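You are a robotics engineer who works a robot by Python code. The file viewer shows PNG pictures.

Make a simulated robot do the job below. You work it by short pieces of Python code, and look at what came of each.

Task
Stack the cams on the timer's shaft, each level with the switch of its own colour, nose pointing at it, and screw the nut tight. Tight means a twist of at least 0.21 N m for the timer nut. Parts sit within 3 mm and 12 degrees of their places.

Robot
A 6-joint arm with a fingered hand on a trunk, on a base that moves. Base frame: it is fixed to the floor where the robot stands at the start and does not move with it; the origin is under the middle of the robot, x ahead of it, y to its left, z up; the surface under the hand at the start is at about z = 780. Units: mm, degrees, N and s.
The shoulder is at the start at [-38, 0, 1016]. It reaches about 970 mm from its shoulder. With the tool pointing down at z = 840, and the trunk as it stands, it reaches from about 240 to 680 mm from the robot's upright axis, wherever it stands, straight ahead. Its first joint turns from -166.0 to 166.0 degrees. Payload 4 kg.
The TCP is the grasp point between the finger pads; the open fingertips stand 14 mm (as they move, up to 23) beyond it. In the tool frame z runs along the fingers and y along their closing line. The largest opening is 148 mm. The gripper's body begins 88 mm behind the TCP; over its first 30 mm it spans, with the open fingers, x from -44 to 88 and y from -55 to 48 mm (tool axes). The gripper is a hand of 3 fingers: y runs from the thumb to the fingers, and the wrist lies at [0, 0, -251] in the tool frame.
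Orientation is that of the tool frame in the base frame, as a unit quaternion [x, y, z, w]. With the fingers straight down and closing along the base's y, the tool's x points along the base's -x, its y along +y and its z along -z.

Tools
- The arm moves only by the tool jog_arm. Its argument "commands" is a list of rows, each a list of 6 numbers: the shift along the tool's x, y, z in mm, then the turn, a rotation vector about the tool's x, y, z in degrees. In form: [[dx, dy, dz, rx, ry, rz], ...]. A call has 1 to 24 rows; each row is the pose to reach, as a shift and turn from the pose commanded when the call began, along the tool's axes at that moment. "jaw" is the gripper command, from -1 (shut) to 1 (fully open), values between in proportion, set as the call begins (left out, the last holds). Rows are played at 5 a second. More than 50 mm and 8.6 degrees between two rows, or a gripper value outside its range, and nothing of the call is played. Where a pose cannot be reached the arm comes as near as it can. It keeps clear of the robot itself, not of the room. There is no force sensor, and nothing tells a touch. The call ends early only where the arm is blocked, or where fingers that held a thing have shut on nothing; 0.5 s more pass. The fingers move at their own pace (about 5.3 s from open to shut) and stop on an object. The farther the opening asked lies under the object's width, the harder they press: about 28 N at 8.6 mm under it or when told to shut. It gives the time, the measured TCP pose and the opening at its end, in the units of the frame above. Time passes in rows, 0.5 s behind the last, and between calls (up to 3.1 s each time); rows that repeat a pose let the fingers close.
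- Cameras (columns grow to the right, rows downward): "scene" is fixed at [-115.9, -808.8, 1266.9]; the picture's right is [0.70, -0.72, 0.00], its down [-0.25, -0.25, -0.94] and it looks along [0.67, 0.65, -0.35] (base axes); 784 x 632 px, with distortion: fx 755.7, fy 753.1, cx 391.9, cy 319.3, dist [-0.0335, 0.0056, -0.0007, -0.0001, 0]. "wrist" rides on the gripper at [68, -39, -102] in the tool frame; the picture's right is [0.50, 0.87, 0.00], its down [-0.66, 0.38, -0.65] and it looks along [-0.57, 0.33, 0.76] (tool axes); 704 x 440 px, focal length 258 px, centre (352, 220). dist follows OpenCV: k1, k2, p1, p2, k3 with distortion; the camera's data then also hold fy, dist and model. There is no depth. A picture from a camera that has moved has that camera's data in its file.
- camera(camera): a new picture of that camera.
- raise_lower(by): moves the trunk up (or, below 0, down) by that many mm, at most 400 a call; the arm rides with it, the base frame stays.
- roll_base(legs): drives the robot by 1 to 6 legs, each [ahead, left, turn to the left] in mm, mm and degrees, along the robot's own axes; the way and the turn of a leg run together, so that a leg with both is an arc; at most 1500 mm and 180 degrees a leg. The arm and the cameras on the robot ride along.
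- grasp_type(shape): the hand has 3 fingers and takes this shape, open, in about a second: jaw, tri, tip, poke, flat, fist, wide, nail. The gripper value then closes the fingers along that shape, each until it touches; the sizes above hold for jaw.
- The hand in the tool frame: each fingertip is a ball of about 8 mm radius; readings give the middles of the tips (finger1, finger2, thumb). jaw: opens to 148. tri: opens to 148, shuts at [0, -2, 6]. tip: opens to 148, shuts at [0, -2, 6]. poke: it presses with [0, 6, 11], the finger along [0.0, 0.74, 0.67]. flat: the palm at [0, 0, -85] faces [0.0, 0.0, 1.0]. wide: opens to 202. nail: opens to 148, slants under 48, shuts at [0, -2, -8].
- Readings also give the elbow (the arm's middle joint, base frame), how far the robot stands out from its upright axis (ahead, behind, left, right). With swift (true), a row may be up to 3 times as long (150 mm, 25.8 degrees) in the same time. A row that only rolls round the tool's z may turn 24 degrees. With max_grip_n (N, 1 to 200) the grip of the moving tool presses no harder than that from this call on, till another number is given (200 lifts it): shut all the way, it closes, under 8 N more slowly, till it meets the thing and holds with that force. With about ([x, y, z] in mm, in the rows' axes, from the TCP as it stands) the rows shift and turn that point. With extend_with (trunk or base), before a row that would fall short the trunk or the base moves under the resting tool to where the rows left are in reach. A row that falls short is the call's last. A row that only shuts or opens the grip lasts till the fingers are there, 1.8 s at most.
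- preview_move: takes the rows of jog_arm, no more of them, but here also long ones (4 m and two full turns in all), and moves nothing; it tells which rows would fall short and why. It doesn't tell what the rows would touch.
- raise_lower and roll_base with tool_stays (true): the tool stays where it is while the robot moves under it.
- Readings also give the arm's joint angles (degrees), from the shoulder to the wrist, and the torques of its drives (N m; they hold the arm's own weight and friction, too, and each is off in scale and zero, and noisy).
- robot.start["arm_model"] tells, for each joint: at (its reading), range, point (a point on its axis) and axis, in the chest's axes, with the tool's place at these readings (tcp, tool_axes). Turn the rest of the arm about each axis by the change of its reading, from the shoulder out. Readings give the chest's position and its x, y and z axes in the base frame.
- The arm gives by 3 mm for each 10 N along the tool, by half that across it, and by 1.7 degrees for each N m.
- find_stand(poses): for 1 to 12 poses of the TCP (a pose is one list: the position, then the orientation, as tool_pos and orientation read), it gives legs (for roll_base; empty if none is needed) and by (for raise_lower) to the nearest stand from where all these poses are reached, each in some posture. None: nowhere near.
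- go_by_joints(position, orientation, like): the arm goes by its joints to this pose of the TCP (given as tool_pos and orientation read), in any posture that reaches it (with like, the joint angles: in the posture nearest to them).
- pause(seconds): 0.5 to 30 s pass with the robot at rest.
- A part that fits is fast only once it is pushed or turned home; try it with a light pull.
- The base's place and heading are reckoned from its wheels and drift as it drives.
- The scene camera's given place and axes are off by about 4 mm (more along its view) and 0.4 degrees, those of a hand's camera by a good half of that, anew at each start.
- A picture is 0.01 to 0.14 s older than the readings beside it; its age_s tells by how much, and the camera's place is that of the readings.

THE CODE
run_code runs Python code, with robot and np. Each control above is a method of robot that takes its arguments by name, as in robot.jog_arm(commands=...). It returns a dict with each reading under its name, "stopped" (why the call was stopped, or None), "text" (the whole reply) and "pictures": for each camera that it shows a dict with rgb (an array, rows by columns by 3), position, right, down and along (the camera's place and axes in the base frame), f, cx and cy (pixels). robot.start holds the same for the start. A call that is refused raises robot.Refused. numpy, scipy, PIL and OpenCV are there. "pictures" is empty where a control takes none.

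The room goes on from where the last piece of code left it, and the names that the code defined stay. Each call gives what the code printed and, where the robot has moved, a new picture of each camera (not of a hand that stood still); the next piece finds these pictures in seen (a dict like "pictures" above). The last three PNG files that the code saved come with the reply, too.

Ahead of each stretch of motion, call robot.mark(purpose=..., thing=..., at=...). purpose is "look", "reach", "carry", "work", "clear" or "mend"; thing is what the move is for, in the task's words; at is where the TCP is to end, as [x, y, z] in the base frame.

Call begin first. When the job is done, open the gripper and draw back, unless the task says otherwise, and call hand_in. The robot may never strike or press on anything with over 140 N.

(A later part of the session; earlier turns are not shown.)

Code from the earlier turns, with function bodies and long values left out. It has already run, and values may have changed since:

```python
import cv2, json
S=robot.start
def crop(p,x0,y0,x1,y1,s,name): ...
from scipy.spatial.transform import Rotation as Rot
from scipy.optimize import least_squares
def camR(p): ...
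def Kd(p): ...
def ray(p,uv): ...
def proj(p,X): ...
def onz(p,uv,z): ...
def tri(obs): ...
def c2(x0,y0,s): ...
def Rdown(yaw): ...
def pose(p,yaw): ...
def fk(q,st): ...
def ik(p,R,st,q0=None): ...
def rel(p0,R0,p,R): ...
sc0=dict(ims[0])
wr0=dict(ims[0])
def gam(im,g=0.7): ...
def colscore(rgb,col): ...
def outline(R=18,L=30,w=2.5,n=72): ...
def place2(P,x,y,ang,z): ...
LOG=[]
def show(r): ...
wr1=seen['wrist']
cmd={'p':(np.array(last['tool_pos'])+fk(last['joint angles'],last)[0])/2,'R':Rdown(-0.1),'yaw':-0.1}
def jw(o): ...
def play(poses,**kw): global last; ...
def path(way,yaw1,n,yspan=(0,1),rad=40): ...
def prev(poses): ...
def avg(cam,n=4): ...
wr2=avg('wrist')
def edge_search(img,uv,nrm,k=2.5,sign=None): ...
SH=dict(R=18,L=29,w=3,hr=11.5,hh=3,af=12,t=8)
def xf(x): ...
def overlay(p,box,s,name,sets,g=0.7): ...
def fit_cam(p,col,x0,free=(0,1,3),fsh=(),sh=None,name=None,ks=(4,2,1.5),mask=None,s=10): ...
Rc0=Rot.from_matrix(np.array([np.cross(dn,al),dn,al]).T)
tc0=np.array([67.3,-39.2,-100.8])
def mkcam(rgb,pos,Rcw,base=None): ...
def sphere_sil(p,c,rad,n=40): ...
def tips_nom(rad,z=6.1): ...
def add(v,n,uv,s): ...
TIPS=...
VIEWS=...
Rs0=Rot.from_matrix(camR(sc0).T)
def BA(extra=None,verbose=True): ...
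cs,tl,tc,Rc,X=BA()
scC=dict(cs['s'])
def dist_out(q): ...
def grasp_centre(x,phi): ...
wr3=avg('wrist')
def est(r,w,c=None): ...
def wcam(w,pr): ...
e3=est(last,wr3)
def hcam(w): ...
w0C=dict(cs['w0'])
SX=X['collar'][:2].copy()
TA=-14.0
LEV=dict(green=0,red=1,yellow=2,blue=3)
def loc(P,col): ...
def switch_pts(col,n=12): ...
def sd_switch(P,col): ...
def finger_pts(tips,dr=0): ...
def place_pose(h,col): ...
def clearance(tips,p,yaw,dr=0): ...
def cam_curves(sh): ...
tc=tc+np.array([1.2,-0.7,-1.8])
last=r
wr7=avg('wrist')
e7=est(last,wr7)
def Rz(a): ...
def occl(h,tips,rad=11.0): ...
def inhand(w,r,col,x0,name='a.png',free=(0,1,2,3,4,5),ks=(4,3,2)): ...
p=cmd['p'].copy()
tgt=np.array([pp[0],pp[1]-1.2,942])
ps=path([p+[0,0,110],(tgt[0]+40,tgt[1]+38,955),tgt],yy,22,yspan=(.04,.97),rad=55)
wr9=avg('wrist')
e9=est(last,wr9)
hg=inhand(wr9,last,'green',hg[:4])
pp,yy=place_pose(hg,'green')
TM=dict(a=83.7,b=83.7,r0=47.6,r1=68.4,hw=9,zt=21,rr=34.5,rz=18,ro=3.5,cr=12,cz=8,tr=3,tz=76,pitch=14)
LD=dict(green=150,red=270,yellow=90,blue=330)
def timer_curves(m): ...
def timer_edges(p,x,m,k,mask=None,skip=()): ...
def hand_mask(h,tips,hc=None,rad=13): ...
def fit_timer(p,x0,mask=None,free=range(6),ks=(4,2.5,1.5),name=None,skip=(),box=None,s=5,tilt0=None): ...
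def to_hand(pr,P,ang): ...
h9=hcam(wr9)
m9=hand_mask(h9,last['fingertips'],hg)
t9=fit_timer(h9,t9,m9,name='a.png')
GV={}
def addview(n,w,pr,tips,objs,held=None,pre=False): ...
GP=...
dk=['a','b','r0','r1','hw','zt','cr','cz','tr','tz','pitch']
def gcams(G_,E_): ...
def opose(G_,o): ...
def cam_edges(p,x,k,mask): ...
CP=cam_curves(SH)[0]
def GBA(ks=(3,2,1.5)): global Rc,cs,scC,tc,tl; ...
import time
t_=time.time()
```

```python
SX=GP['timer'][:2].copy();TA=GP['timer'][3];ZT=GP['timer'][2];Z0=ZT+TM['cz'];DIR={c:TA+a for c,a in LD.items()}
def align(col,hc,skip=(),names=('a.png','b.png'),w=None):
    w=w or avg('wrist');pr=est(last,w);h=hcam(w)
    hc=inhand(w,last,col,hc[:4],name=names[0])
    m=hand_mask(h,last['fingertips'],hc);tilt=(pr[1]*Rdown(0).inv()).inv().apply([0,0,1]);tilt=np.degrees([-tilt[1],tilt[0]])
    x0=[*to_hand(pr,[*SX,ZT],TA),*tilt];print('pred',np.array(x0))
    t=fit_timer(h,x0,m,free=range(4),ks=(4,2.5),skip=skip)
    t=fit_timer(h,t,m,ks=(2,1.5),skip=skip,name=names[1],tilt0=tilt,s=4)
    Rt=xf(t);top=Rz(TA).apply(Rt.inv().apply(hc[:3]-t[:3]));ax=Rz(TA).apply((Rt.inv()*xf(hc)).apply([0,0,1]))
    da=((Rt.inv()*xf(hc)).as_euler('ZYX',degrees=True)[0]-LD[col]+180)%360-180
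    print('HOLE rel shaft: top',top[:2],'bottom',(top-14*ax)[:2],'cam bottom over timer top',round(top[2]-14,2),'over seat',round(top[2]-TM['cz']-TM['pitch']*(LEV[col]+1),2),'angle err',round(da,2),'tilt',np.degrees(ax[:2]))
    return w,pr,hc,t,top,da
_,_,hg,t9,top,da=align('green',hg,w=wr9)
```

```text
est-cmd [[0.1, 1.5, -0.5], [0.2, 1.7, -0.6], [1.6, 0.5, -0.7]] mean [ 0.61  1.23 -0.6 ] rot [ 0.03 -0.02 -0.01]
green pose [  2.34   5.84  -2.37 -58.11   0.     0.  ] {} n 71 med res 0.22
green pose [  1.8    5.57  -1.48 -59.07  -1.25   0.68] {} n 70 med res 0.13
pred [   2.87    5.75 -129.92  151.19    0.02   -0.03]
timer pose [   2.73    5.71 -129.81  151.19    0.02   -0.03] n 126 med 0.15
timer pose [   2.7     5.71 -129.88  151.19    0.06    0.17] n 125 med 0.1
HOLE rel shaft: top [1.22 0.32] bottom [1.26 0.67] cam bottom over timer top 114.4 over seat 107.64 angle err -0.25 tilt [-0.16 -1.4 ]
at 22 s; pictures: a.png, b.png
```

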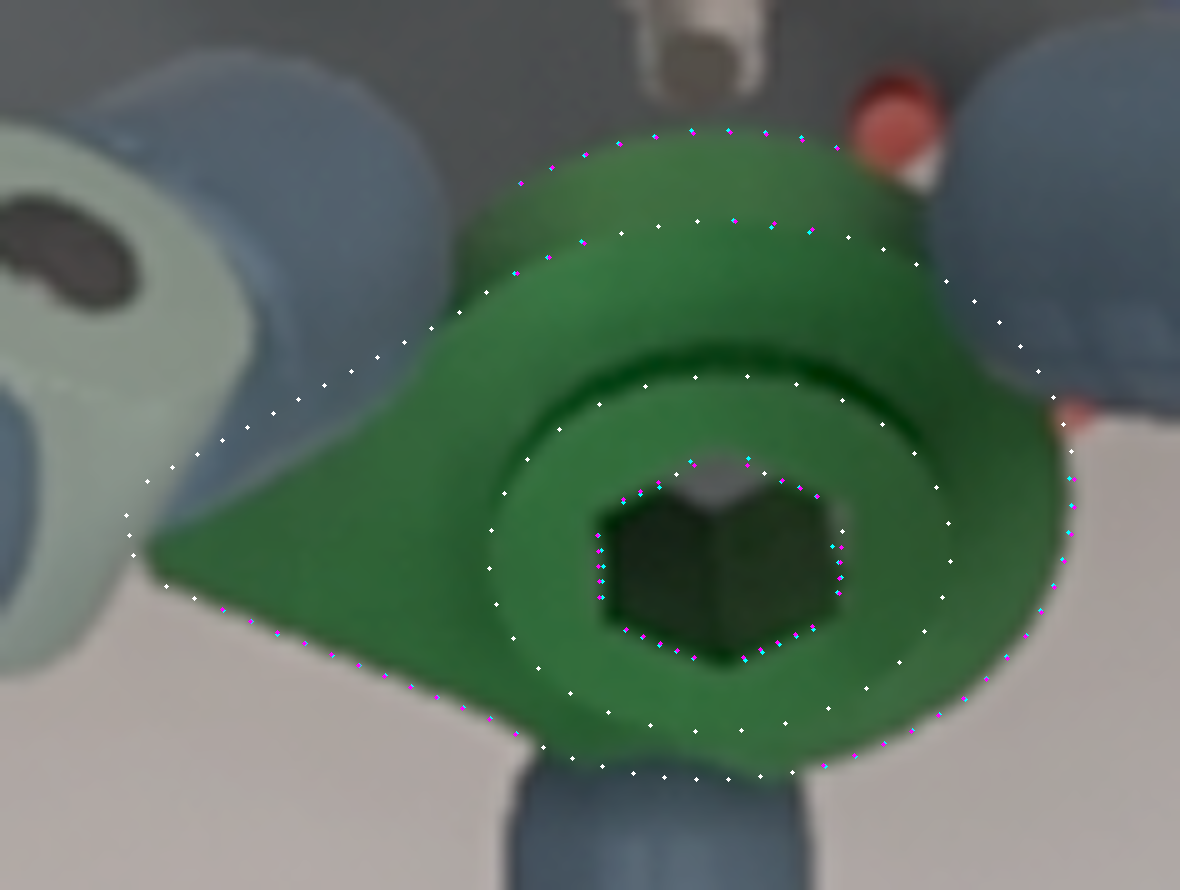

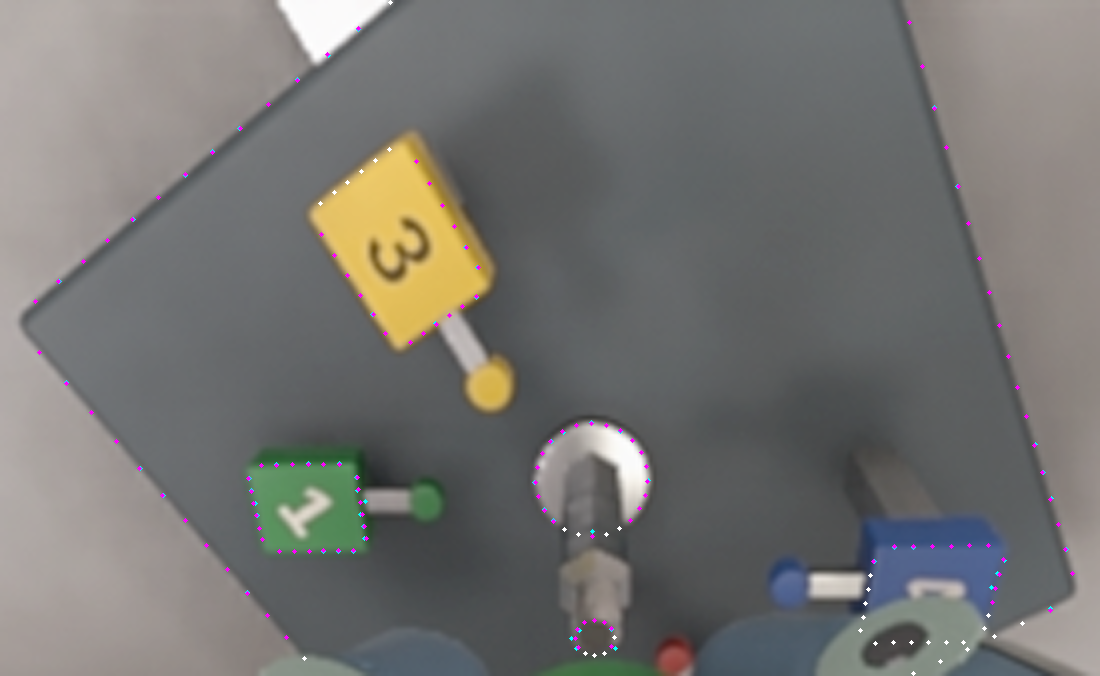

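```python
p=cmd['p']+[-1.2,-0.5,0]
ps=path([p+[0,0,-25],p+[0,0,-51.5]],cmd['yaw']+0.1,6,yspan=(0,.4),rad=10)
robot.mark(purpose='carry',thing='green cam',at=list(map(float,p+[0,0,-107.6])))
r=play(ps)
wr10,e10,hg,t10,top,da=align('green',hg,skip=('collar','tip'))
crop(gam(avg('scene')['rgb']),300,320,425,440,8,'c.png')
```

```text
max step 12.3 0.0
# 9 t 23.9 stopped None pos [453.4, -196.8, 891.2] err [-0.34  1.29  0.7 ] rot err [-0.11 -0.02  0.01] open 31.5 
  tips [[21.2, 12.1, 6.2], [-23.4, 13.3, 5.9], [0.1, -20.4, 5.9]] 
  q [19.0, 4.4, 0.0, 122.1, 5.1, 43.3, 52.7] tau [0.51, -13.47, 0.42, -6.7, 0.3, 0.2, 0.03]
est-cmd [[-0.3, 1.3, 0.7], [0.5, 0.1, 0.1], [0.8, 0.7, -0.8]] mean [0.32 0.7  0.02] rot [-0.06  0.09 -0.08]
green pose [  1.26   5.14  -0.83 -58.29   0.     0.  ] {} n 69 med res 0.13
green pose [  1.42   5.21  -1.1  -57.64   0.71  -0.21] {} n 68 med res 0.13
pred [  0.97   5.04 -79.04 151.17  -0.04   0.1 ]
timer pose [  0.6    4.24 -79.17 151.3   -0.04   0.1 ] n 101 med 0.15
timer pose [  0.59   4.25 -79.19 151.26  -0.12   0.2 ] n 94 med 0.09
HOLE rel shaft: top [-0.33 -0.92] bottom [-0.38 -1.14] cam bottom over timer top 64.09 over seat 57.34 angle err 1.1 tilt [0.18 0.91]
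at 24 s; pictures: scene, wrist, a.png, b.png, c.png
```

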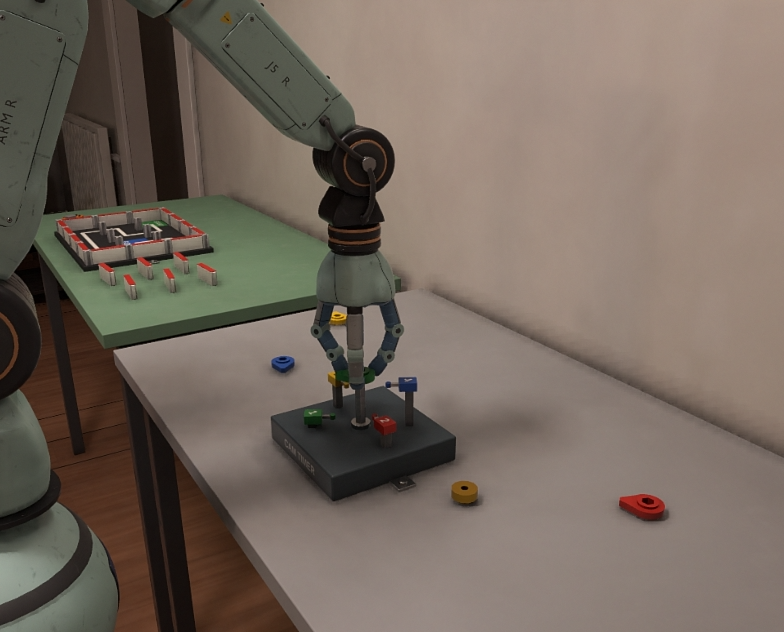

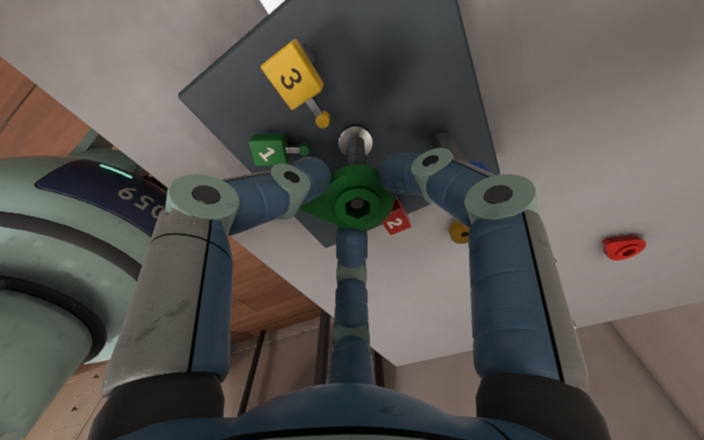

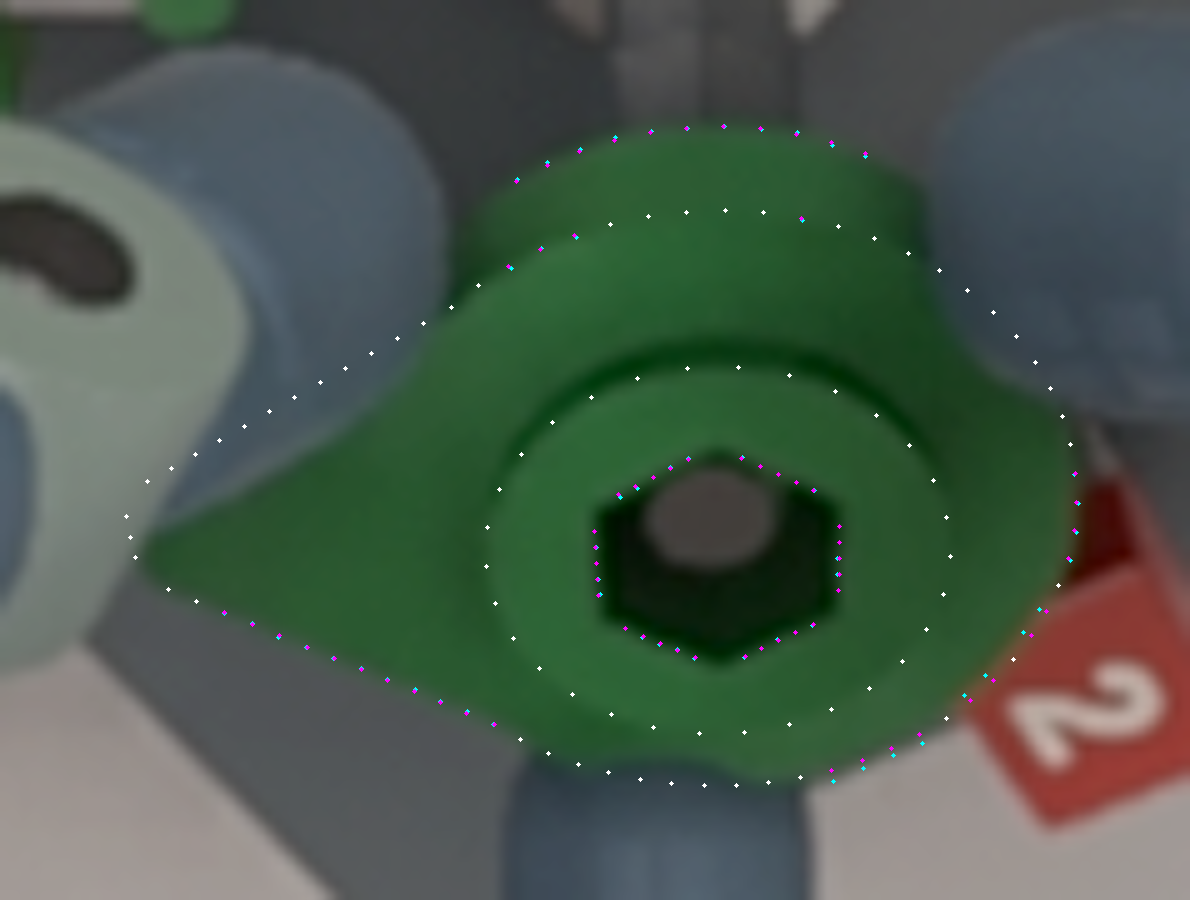

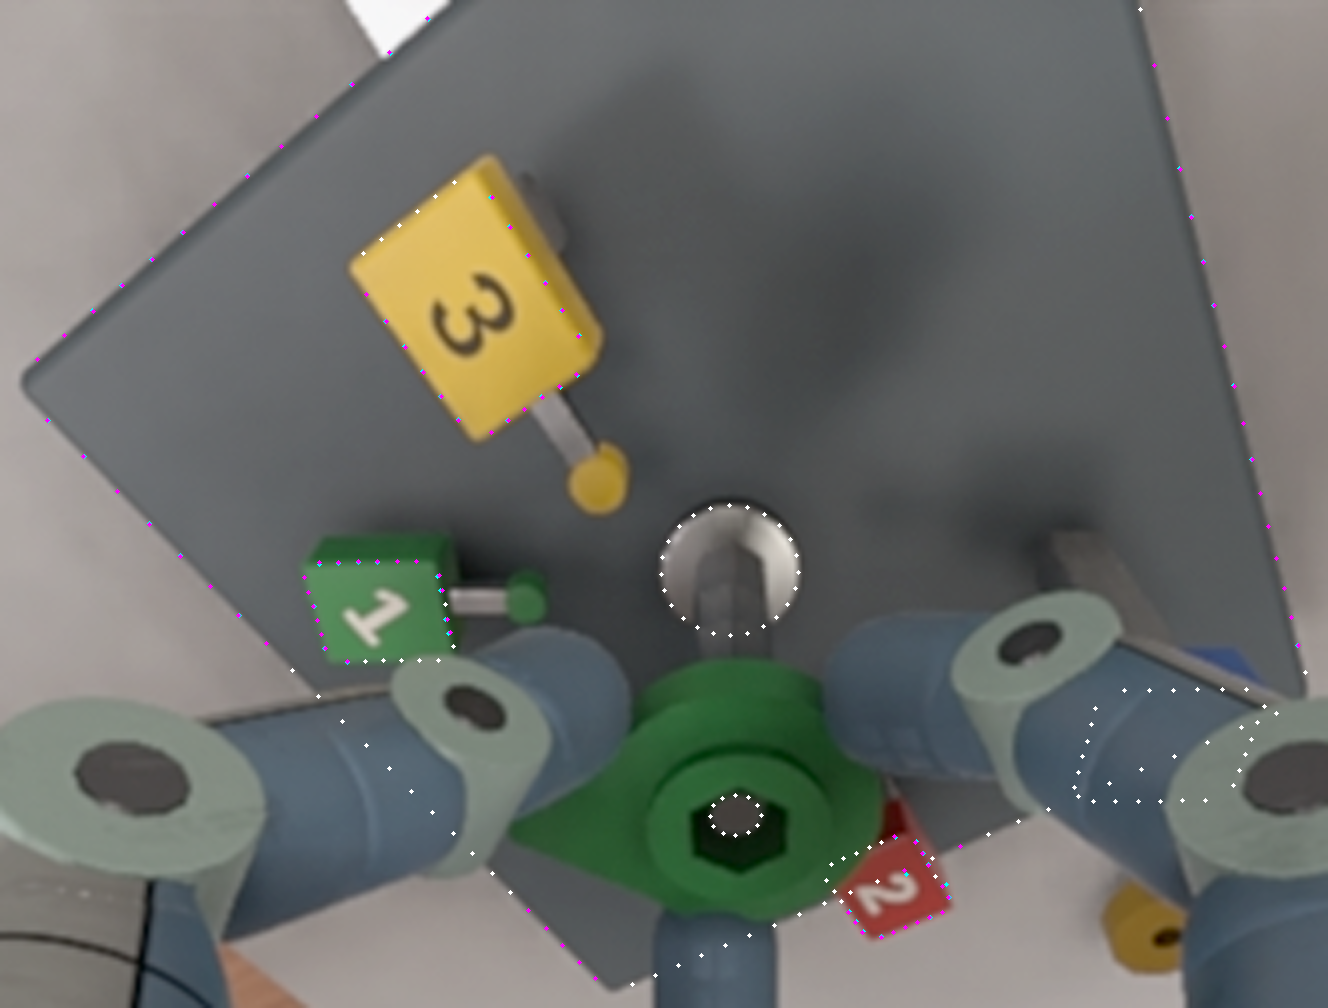

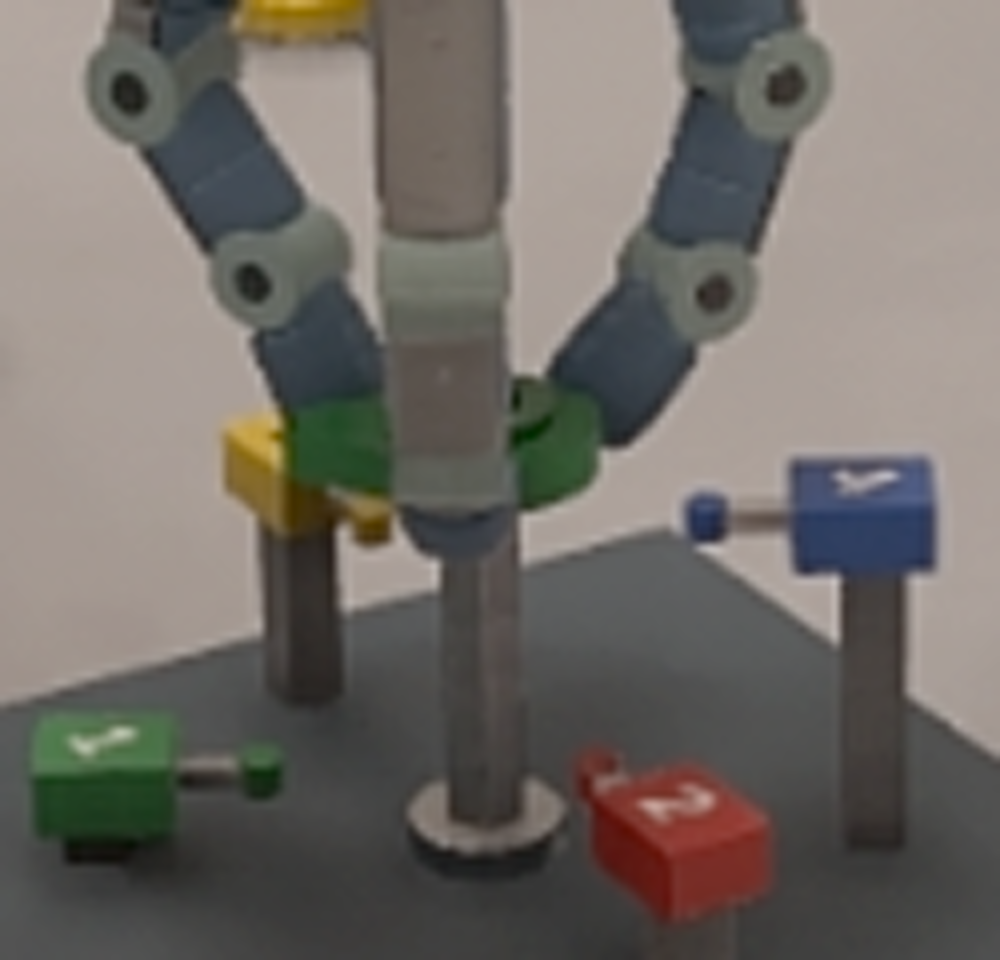

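```python
p=cmd['p']+[0.2,0.7,0];y=cmd['yaw']-0.5
r=play([(p+[0,0,-d],y) for d in (1,4,7,10,14)])
wr11,e11,hg,t11,top,da=align('green',hg,skip=('collar',))
```

```text
# 10 t 25.3 stopped None pos [454.3, -197.0, 876.4] err [ 0.36  0.39 -0.1 ] rot err [-0.01  0.11 -0.07] open 31.4 
  tips [[21.2, 12.1, 6.2], [-23.4, 13.3, 5.9], [0.1, -20.4, 5.9]] 
  q [18.6, 5.9, 0.0, 122.9, 5.2, 40.9, 53.2] tau [-0.06, -12.94, 0.5, -6.99, 0.31, 0.29, 0.01]
est-cmd [[0.4, 0.4, -0.1], [1.0, 0.9, 0.0], [0.7, -0.2, -0.4]] mean [ 0.67  0.39 -0.17] rot [-0.01  0.08 -0.02]
green pose [  7.59  10.72  -9.92 -54.53   0.     0.  ] {} n 52 med res 0.44
green pose [  6.8   10.45  -7.95 -60.29  -4.17   0.31] {} n 45 med res 0.18
pred [  1.62   5.35 -64.86 151.61   0.01   0.08]
timer pose [  1.57   5.11 -64.68 151.79   0.01   0.08] n 109 med 0.2
timer pose [  1.54   5.12 -64.69 151.74  -0.12   0.2 ] n 110 med 0.12
HOLE rel shaft: top [-3.61 -6.3 ] bottom [-3.83 -5.34] cam bottom over timer top 42.77 over seat 36.02 angle err -1.97 tilt [ 0.89 -3.95]
at 25 s; pictures: scene, wrist, a.png, b.png
```

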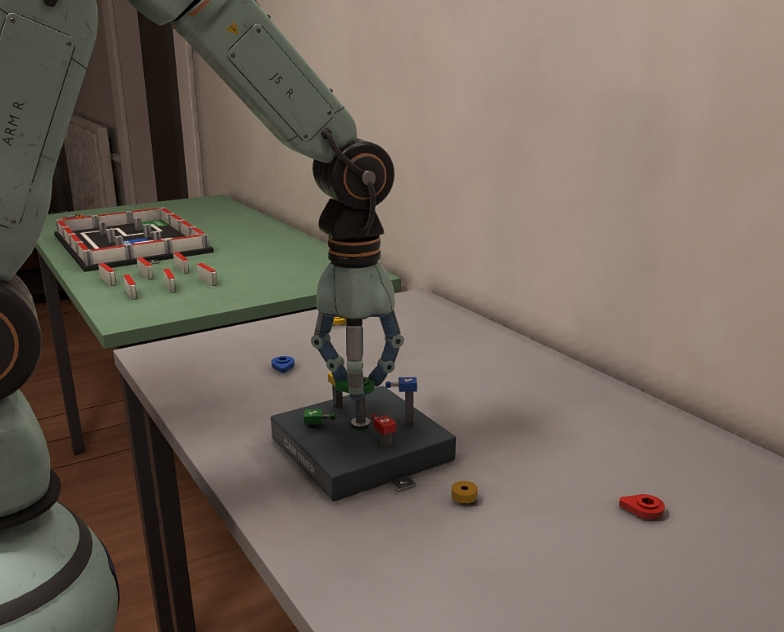

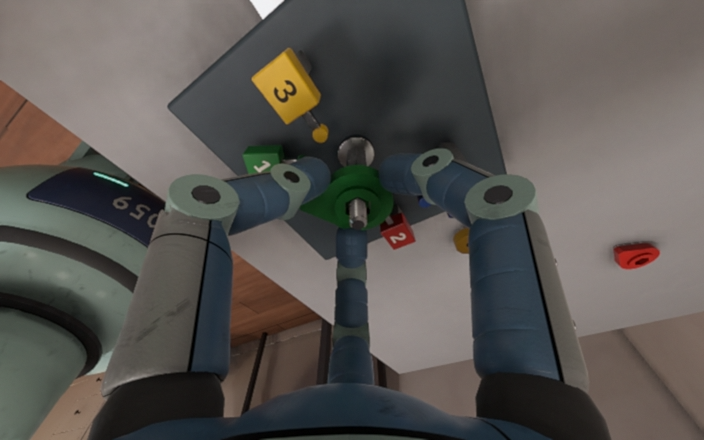

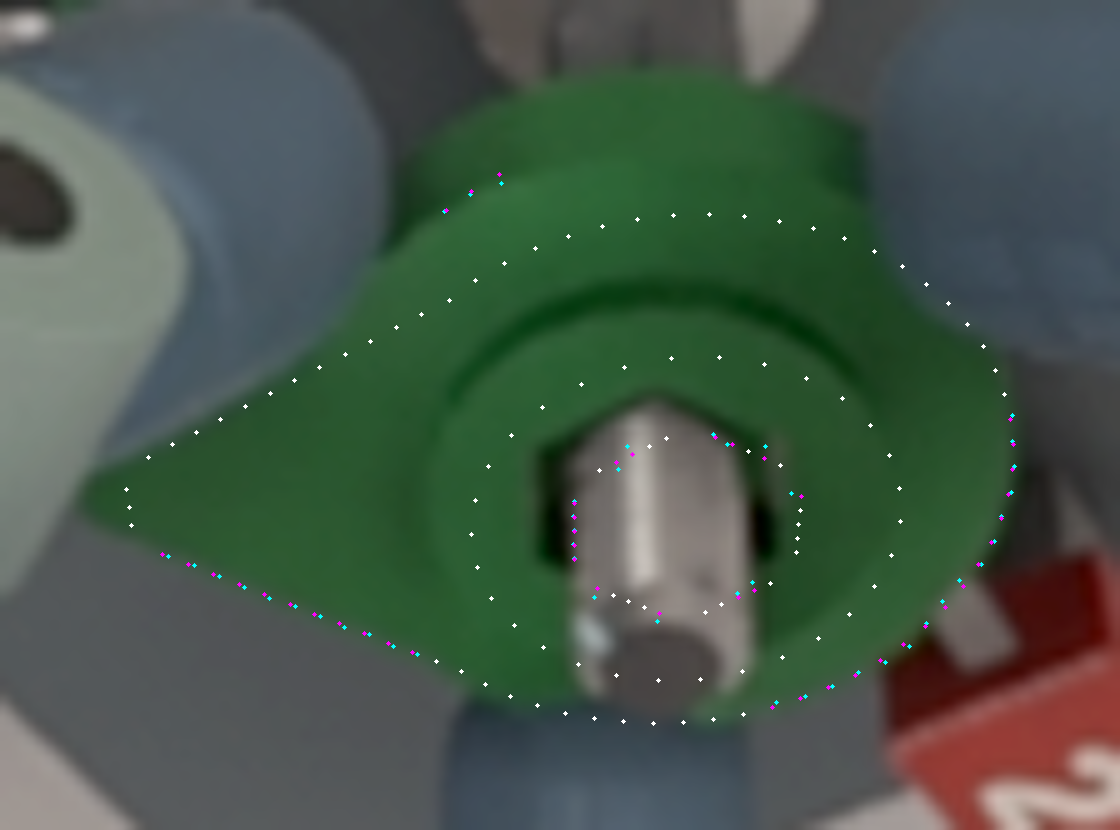

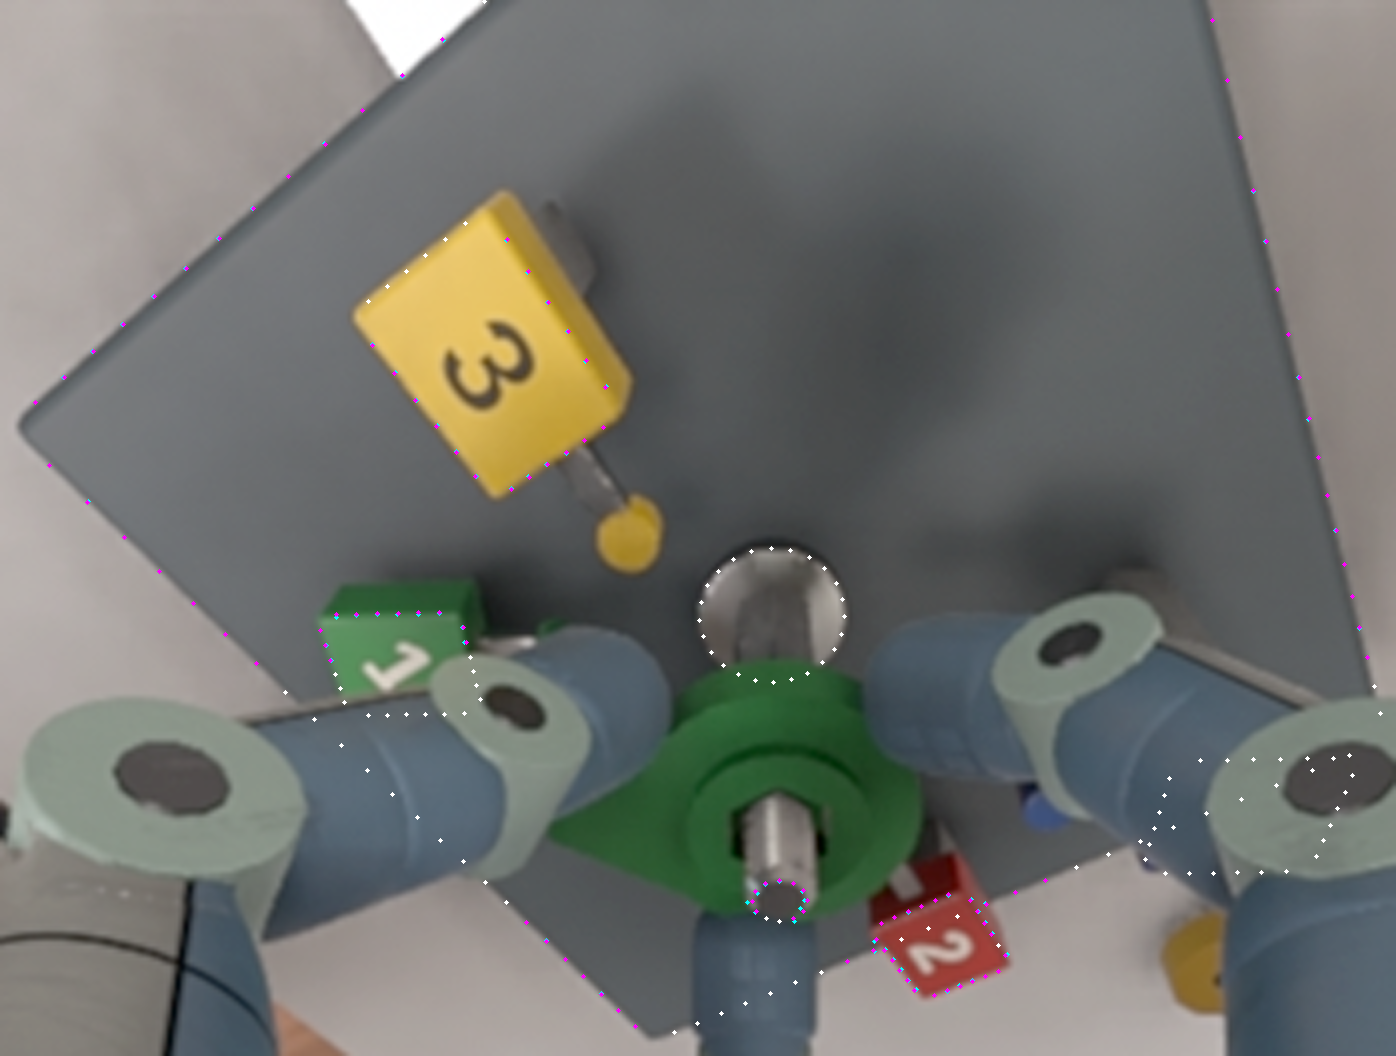

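```python
hg=np.array([1.5,5.2,-1.1,-58.2,0,0])
pp,yy=place_pose(hg,'green');print(pp,yy);clearance(last['fingertips'],pp,yy);clearance(last['fingertips'],pp,yy,7)
p=cmd['p'].copy();y=cmd['yaw']
r=play([(p+[0,0,-d],y) for d in (5,13,21,29,36,41,43.8)])
wr12=avg('wrist');e12=est(last,wr12)
def onshaft(w,pr,col,name='a.png',held=True):
    h=hcam(w);tilt=(pr[1]*Rdown(0).inv()).inv().apply([0,0,1]);tilt=np.degrees([-tilt[1],tilt[0]])
    x0=[*to_hand(pr,[*SX,ZT],TA),*tilt];hc=np.r_[to_hand(pr,[*SX,Z0+TM['pitch']*(LEV[col]+1)],DIR[col]),0,0]
    t=fit_timer(h,x0,hand_mask(h,last['fingertips'],hc),free=range(4),ks=(4,2.5,1.5),skip=('collar',))
    hc=np.r_[t[:3]+xf(t).apply([0,0,TM['cz']+TM['pitch']*(LEV[col]+1)]),t[3]+LD[col],t[4:]];print('seat in hand',hc)
    uv=proj(h,xf(hc).apply(CP)+hc[:3]);lab=cam_curves(SH)[2]
    overlay(h,[*(uv.min(0)-25),*(uv.max(0)+25)],8,name,[(uv[lab!='b'],(255,0,255)),(uv[lab=='b'],(255,255,255))])
    return t
onshaft(wr12,e12,'green')
crop(gam(avg('scene')['rgb']),295,335,430,455,8,'c.png')
```

```text
[ 454.46 -197.19  833.2 ] -165.66316311295952
   f1 {'green': 41.9, 'red': 32.8, 'yellow': 25.1, 'blue': 9.0}
   f2 {'green': 24.9, 'red': 9.5, 'yellow': 41.5, 'blue': 32.7}
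   th {'green': 7.3, 'red': 46.1, 'yellow': 2.0, 'blue': 44.7}
   f1 {'green': 48.8, 'red': 36.6, 'yellow': 29.9, 'blue': 9.0}
   f2 {'green': 29.3, 'red': 9.5, 'yellow': 48.3, 'blue': 36.8}
   th {'green': 7.4, 'red': 52.8, 'yellow': 2.1, 'blue': 51.4}
# 11 t 27.0 stopped None pos [453.7, -196.5, 833.3] err [-0.24  0.89  0.6 ] rot err [-0.11 -0.01 -0.19] open 32.2 
  tips [[20.1, 12.4, 4.8], [-23.8, 14.4, 4.7], [0.1, -20.4, 5.9]] 
  q [18.3, 11.1, 0.0, 124.7, 6.0, 34.0, 52.6] tau [-0.26, -12.42, -0.16, -4.93, 0.11, 0.41, 0.09]
est-cmd [[-0.2, 0.9, 0.6], [0.4, 0.4, 0.3], [1.5, -0.5, 0.7]] mean [0.55 0.28 0.54] rot [-0.04  0.04 -0.16]
timer pose [  1.71   4.78 -21.75 151.77  -0.03   0.04] n 96 med 0.11
seat in hand [  1.72   4.8   -1.   301.77  -0.03   0.04]
at 27 s; pictures: scene, wrist, a.png, c.png
```

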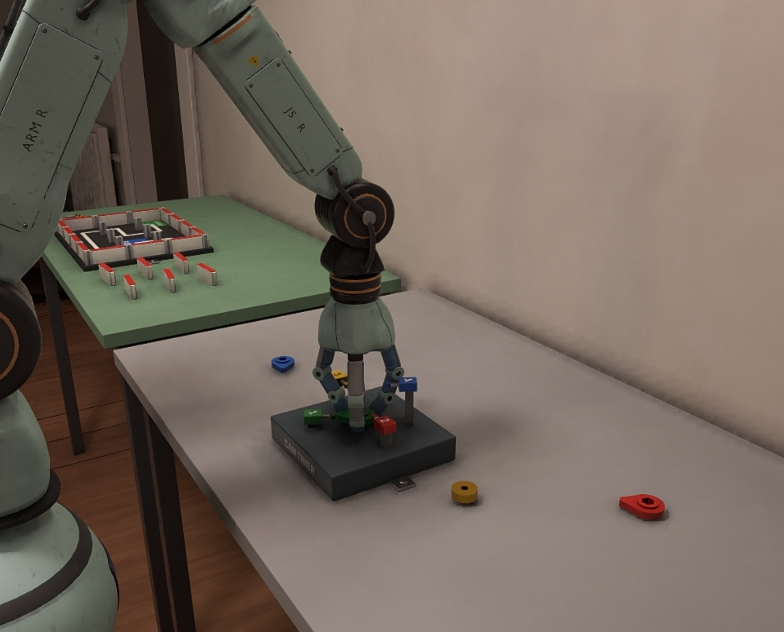

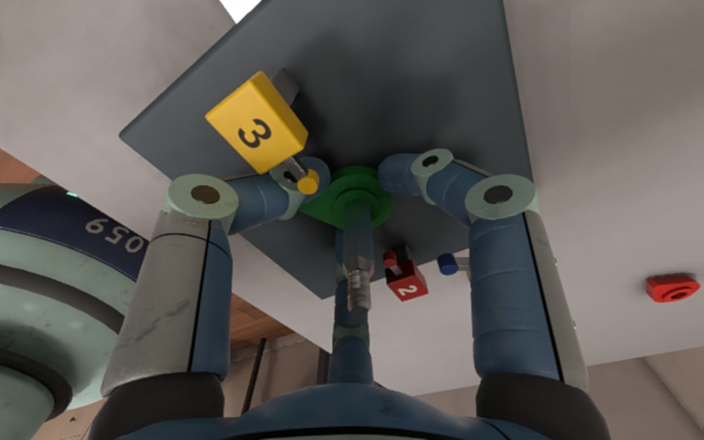

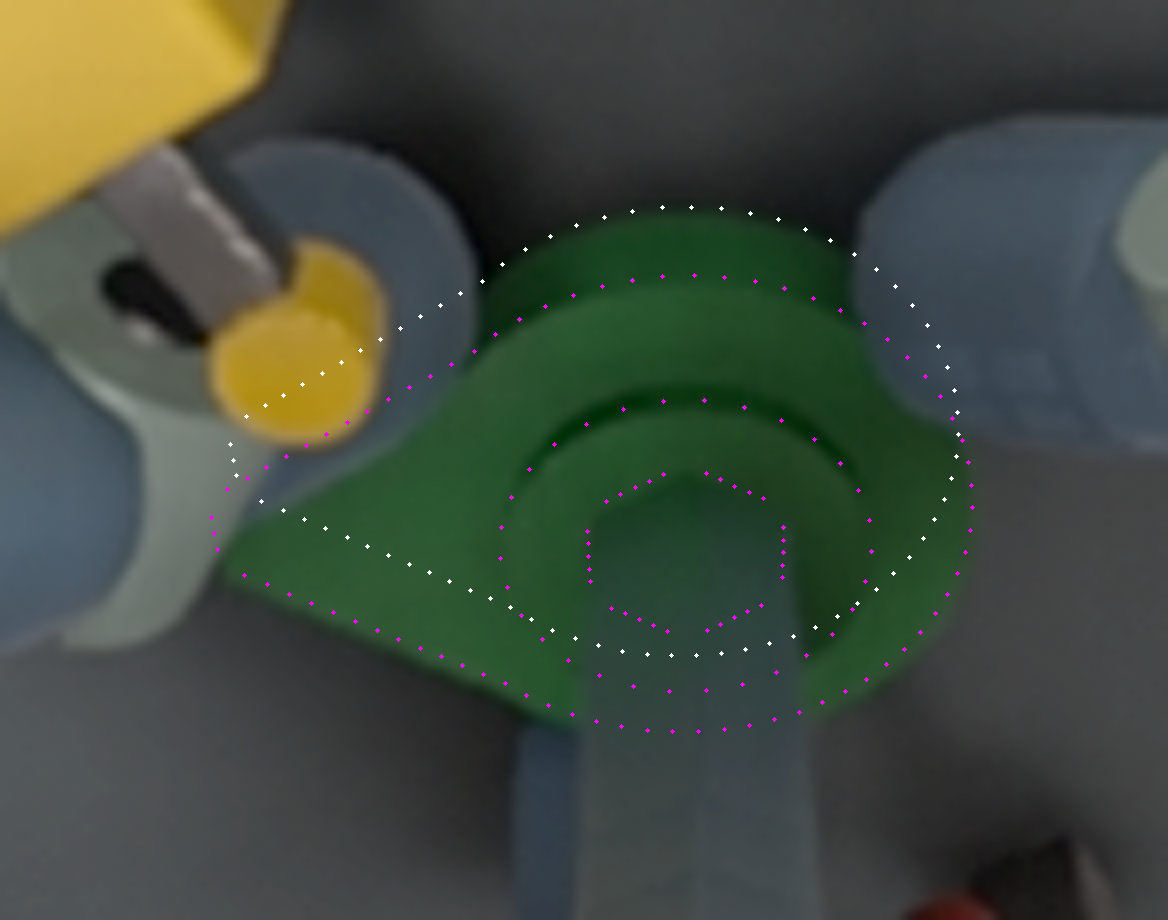

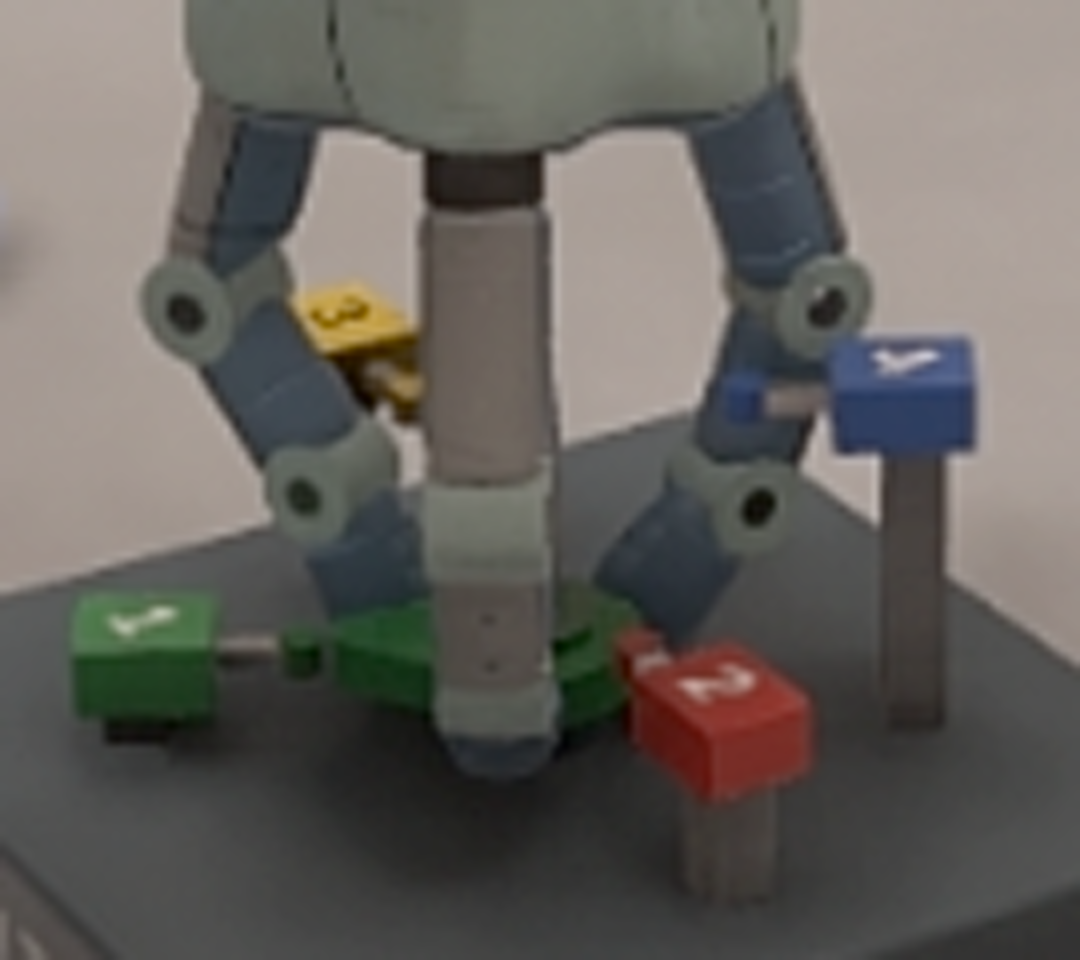

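```python
for n,w,e,i,sk in [('w10',wr10,e10,9,('collar',)),('w11',wr11,e11,10,('collar',)),('w12',wr12,e12,11,('collar','green'))]:
    addview(n,w,e,LOG[i][1]['fingertips'],['timer','red'],held=hg);GV[n]['skip']=sk
GBA((3,2,1.5))
SX=GP['timer'][:2].copy();TA=GP['timer'][3];ZT=GP['timer'][2];Z0=ZT+TM['cz'];DIR={c:TA+a for c,a in LD.items()}
xr=opose(GP,'red');yr=xr[3]+118-360;g=xr[:3]-Rz(yr).apply([0.3,5,0])-[0.3,0.5,0]
p=cmd['p'].copy();y=cmd['yaw']
robot.mark(purpose='clear',thing='green cam',at=[float(p[0]),float(p[1]),915])
r=play([(p,y),(p+[0,0,5],y+1),(p+[0,0,20],y+3),(p+[0,0,45],y+4),(p+[0,0,82],y+5)],jaw=jw(50))
ps=path([(p[0]+8,p[1]-20,935),(g[0],g[1],915),(g[0],g[1],830)],yr,14,yspan=(.05,.8),rad=60)
robot.mark(purpose='reach',thing='red cam',at=[float(g[0]),float(g[1]),795])
r=play(ps)
wr13=avg('wrist');e13=est(last,wr13)
hr=inhand(wr13,last,'red',to_hand(e13,xr[:3],xr[3]),free=range(4));print(np.array(to_hand(e13,xr[:3],xr[3])))
crop(gam(avg('scene')['rgb']),295,355,430,455,8,'c.png')
```

```text
s timer 185 0.1;    s green 105 0.15;    s yellow 98 0.08;    s blue 131 0.11;    s red 112 0.1;    w0 timer 145 0.13;    w0 green 100 0.27;    w0 yellow 93 0.17;    w0 blue 63 0.18;    w1 timer 45 0.09;    w1 green 88 0.23;    w1 yellow 93 0.17;    w1 blue 85 0.19;    w2 green 122 0.13;    w2 yellow 117 0.21;    w3 green 127 0.11;    w3 yellow 115 0.19;    w7 yellow 102 0.15;    w9 timer 126 0.1;    w9 red 127 0.22;    w10 timer 98 0.1;    w10 red 134 0.15;    w11 timer 110 0.1;    w11 red 134 0.17;    w12 timer 96 0.09;    w12 red 118 0.22;
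tc [-1.37  1.52  1.95] +- [0.24 0.23 0.61]
rc [-0.26 -0.27 -0.38] +- [0.04 0.05 0.1 ]
sp [ 0.48 -2.74 -0.46] +- [1.29 1.24 0.91]
sr [ 0.1   0.06 -0.09] +- [0.03 0.05 0.08]
dr [-0.37 -1.22  0.04] +- [0.62 0.81 0.07]
timer [ 454.26 -202.49  811.24  -13.81] +- [0.26 0.27 0.62 0.1 ]
zc [792.41] +- [0.63]
green [ 719.61   56.33 -104.31] +- [0.29 0.31 0.22]
yellow [735.78 154.97  56.79] +- [0.4  0.37 0.25]
blue [ 544.01   69.42 -129.23] +- [0.32 0.29 0.83]
red [ 577.12 -525.96  114.14] +- [0.75 0.51 0.32]
{'a': 84.68, 'b': 84.89, 'r0': 47.31, 'r1': 69.14, 'hw': 8.9, 'zt': 19.88, 'cr': 11.99, 'cz': 6.67, 'tr': 3.08, 'tz': 76.01, 'pitch': 14.13}
{'w0': [-0.03, -0.11, 0.33, -0.06, 0.03, 0.03], 'w1': [-0.37, -0.16, -0.18, -0.01, 0.04, 0.05], 'w2': [-0.13, 0.16, 0.25, -0.01, 0.01, 0.01], 'w3': [0.29, -0.13, -0.23, -0.04, 0.02, -0.03], 'w7': [0.5, 0.1, -0.37, -0.01, 0.01, -0.01], 'w9': [-0.09, 0.38, 0.12, -0.04, 0.06, -0.02], 'w10': [-0.15, -0.42, 0.12, -0.03, 0.03, 0.0], 'w11': [-0.05, 0.19, -0.13, -0.08, 0.02, -0.06], 'w12': [0.2, -0.09, -0.0, -0.02, -0.03, 0.05]}
# 12 t 29.2 stopped None pos [452.8, -195.3, 914.8] err [-1.14  2.09  0.1 ] rot err [-0.11 -0.02 -0.33] open 51.5 
  tips [[29.2, 17.0, 4.5], [-28.2, 16.8, 5.7], [0.0, -33.4, 6.1]] 
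  q [18.9, 1.6, 0.0, 121.1, 4.8, 46.9, 48.8] tau [-0.23, -12.45, 0.93, -7.7, 0.23, 0.34, 0.06]
max step 34.4 3.6
# 13 t 32.4 stopped None pos [574.7, -520.2, 830.0] err [1.64 2.95 0.  ] rot err [0.1  0.05 0.17] open 51.5 
  tips [[29.2, 17.0, 4.5], [-28.2, 16.8, 5.7], [0.0, -33.4, 6.1]] 
  q [43.0, 48.9, 0.0, 57.2, 8.2, 66.1, -8.1] tau [2.67, -25.66, 0.93, -8.5, 0.28, 0.16, 0.13]
est-cmd [[1.6, 3.0, 0.0], [0.1, 1.9, -0.4], [1.3, 2.3, -1.3]] mean [ 1.02  2.39 -0.57] rot [0.08 0.03 0.14]
red pose [  1.93   4.41 -37.68 241.92   0.     0.  ] {} n 122 med res 0.12
red pose [  1.92   4.4  -37.66 241.93   0.     0.  ] {} n 123 med res 0.1
[  2.28   5.63 -37.   241.87]
at 32 s; pictures: scene, wrist, a.png, c.png
```

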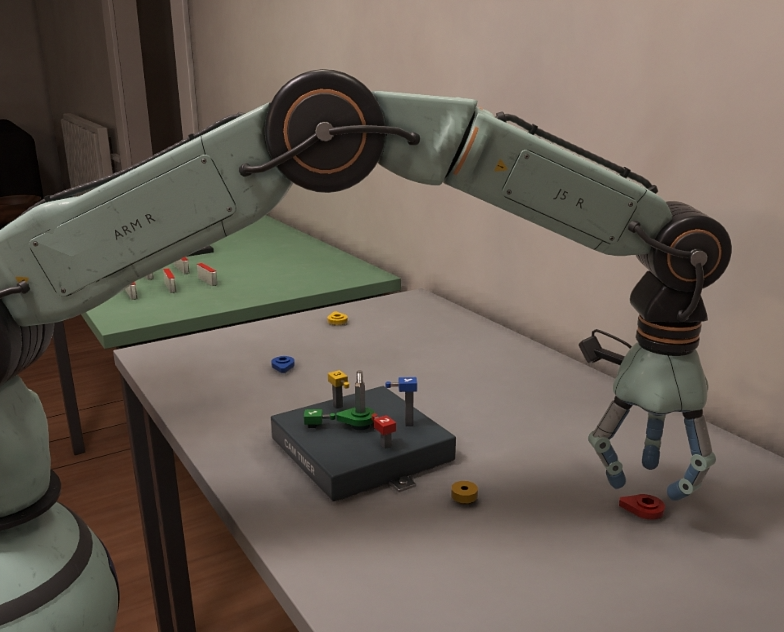

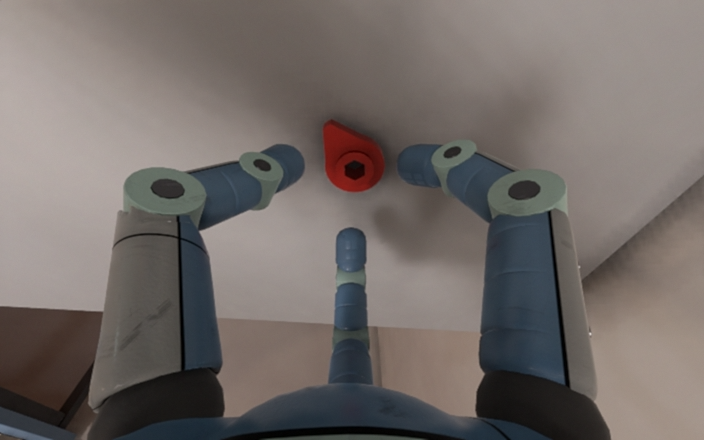

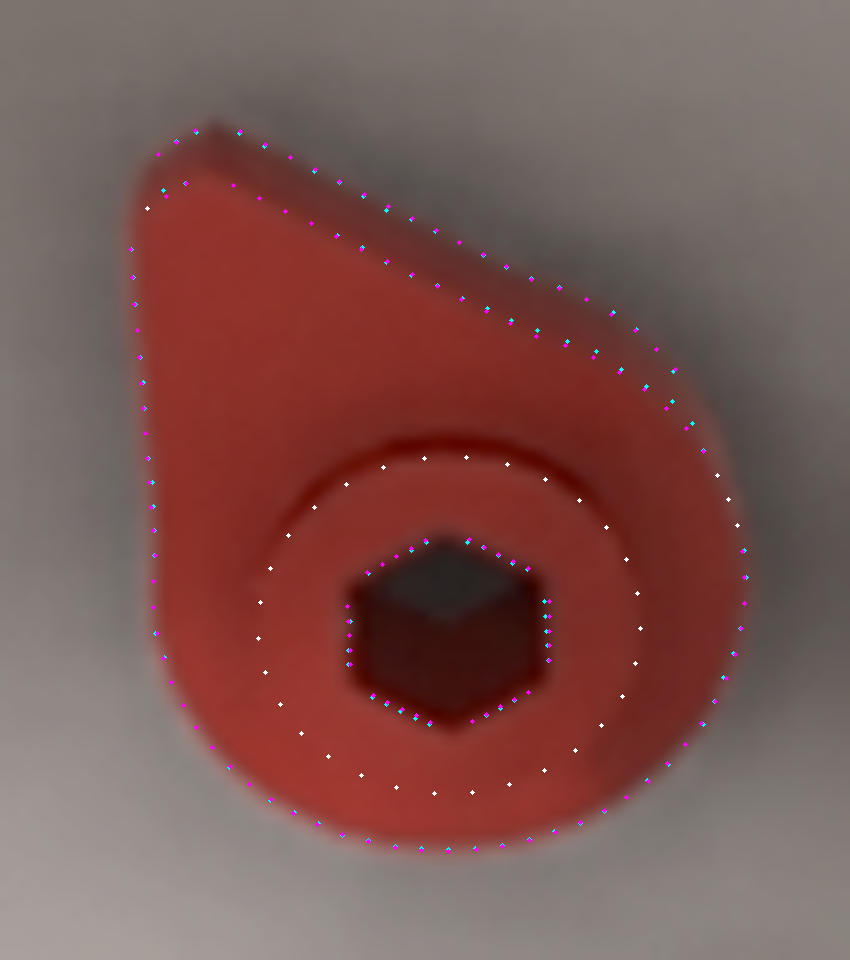

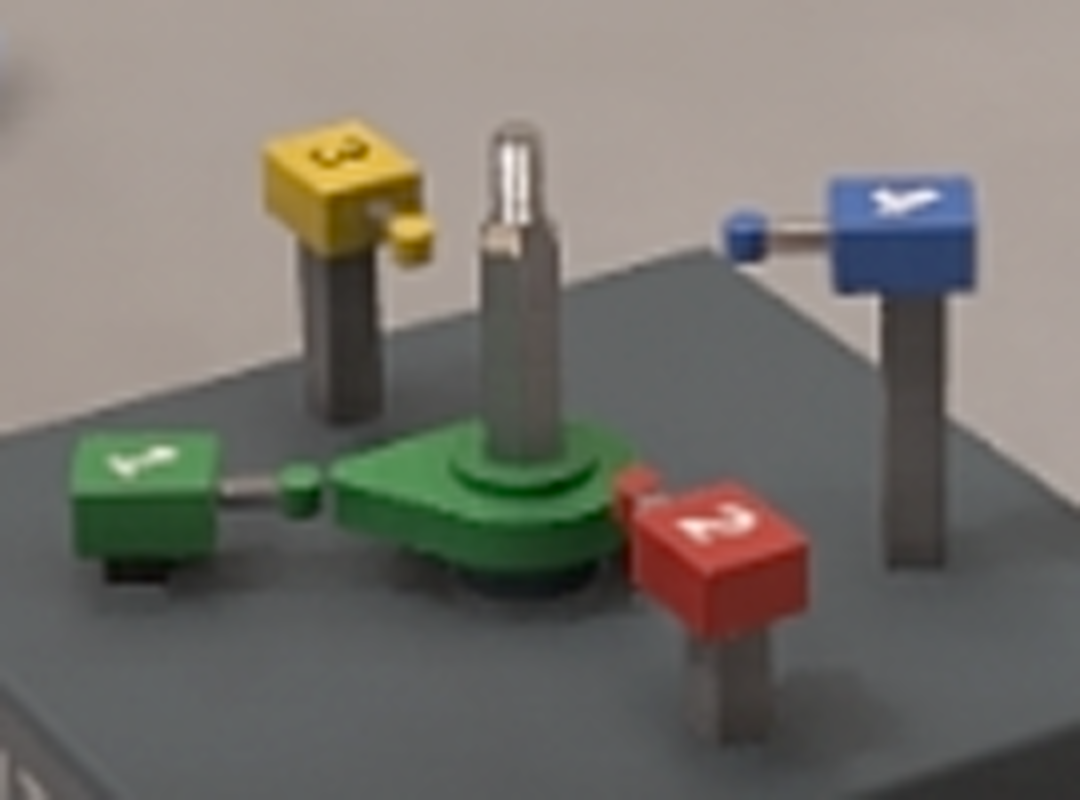

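```python
def pick(col,h,want,ang,force=7,nclose=4):
    y=cmd['yaw']+((h[3]-ang+180)%360-180)
    p=cmd['p']+Rz(cmd['yaw']).apply(h[:3])-Rz(y).apply(want)
    robot.mark(purpose='reach',thing=col+' cam',at=list(map(float,p)))
    play([(p+[0,0,d],y) for d in (24,12,4,0)])
    play([(p,y)]*nclose,jaw=-1,max_grip_n=force)
    w=avg('wrist');est(last,w)
    h=inhand(w,last,col,[want[0]+.5,want[1],-1.5,ang])
    pp,yy=place_pose(h,col);print(pp,yy);clearance(last['fingertips'],pp,yy)
    return h,pp,yy
hr,pp,yy=pick('red',hr,[0.3,4.8,-2.9],-117.5)
```

```text
# 14 t 33.6 stopped None pos [572.5, -522.6, 795.8] err [0.72 1.55 0.56] rot err [0.   0.   0.12] open 51.5 
  tips [[29.2, 17.0, 4.5], [-28.2, 16.8, 5.7], [0.0, -33.4, 6.1]] 
  q [42.8, 51.4, 0.0, 58.2, 8.4, 62.7, -7.9] tau [2.88, -25.25, -0.02, -8.11, 0.29, 0.32, 0.01]
# 15 t 35.3 stopped None pos [572.3, -522.6, 795.9] err [0.52 1.55 0.66] rot err [0.   0.   0.12] open 33.0 
  tips [[21.7, 13.4, 5.9], [-19.3, 10.3, 5.9], [0.3, -24.2, 6.5]] 
  q [42.8, 51.4, 0.0, 58.2, 8.4, 62.6, -7.9] tau [2.69, -25.23, 0.72, -8.55, 0.24, 0.3, -0.03]
est-cmd [[0.5, 1.5, 0.7], [-0.2, 1.2, -0.4], [-0.3, 3.5, 0.4]] mean [0.01 2.09 0.2 ] rot [0.06 0.01 0.14]
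red pose [  -1.85    2.08   -2.08 -109.28    0.      0.  ] {} n 65 med res 0.36
red pose [  -1.87    2.1    -2.3  -108.26    0.53   -1.07] {} n 60 med res 0.24
[ 456.29 -204.43  848.21] 4.446111306442845
   f1 {'green': 9.1, 'red': 32.3, 'yellow': 24.7, 'blue': 43.9}
   f2 {'green': 37.1, 'red': 39.3, 'yellow': 13.8, 'blue': 21.3}
   th {'green': 46.6, 'red': 1.0, 'yellow': 47.1, 'blue': 8.7}
at 35 s; pictures: scene, wrist, a.png
```

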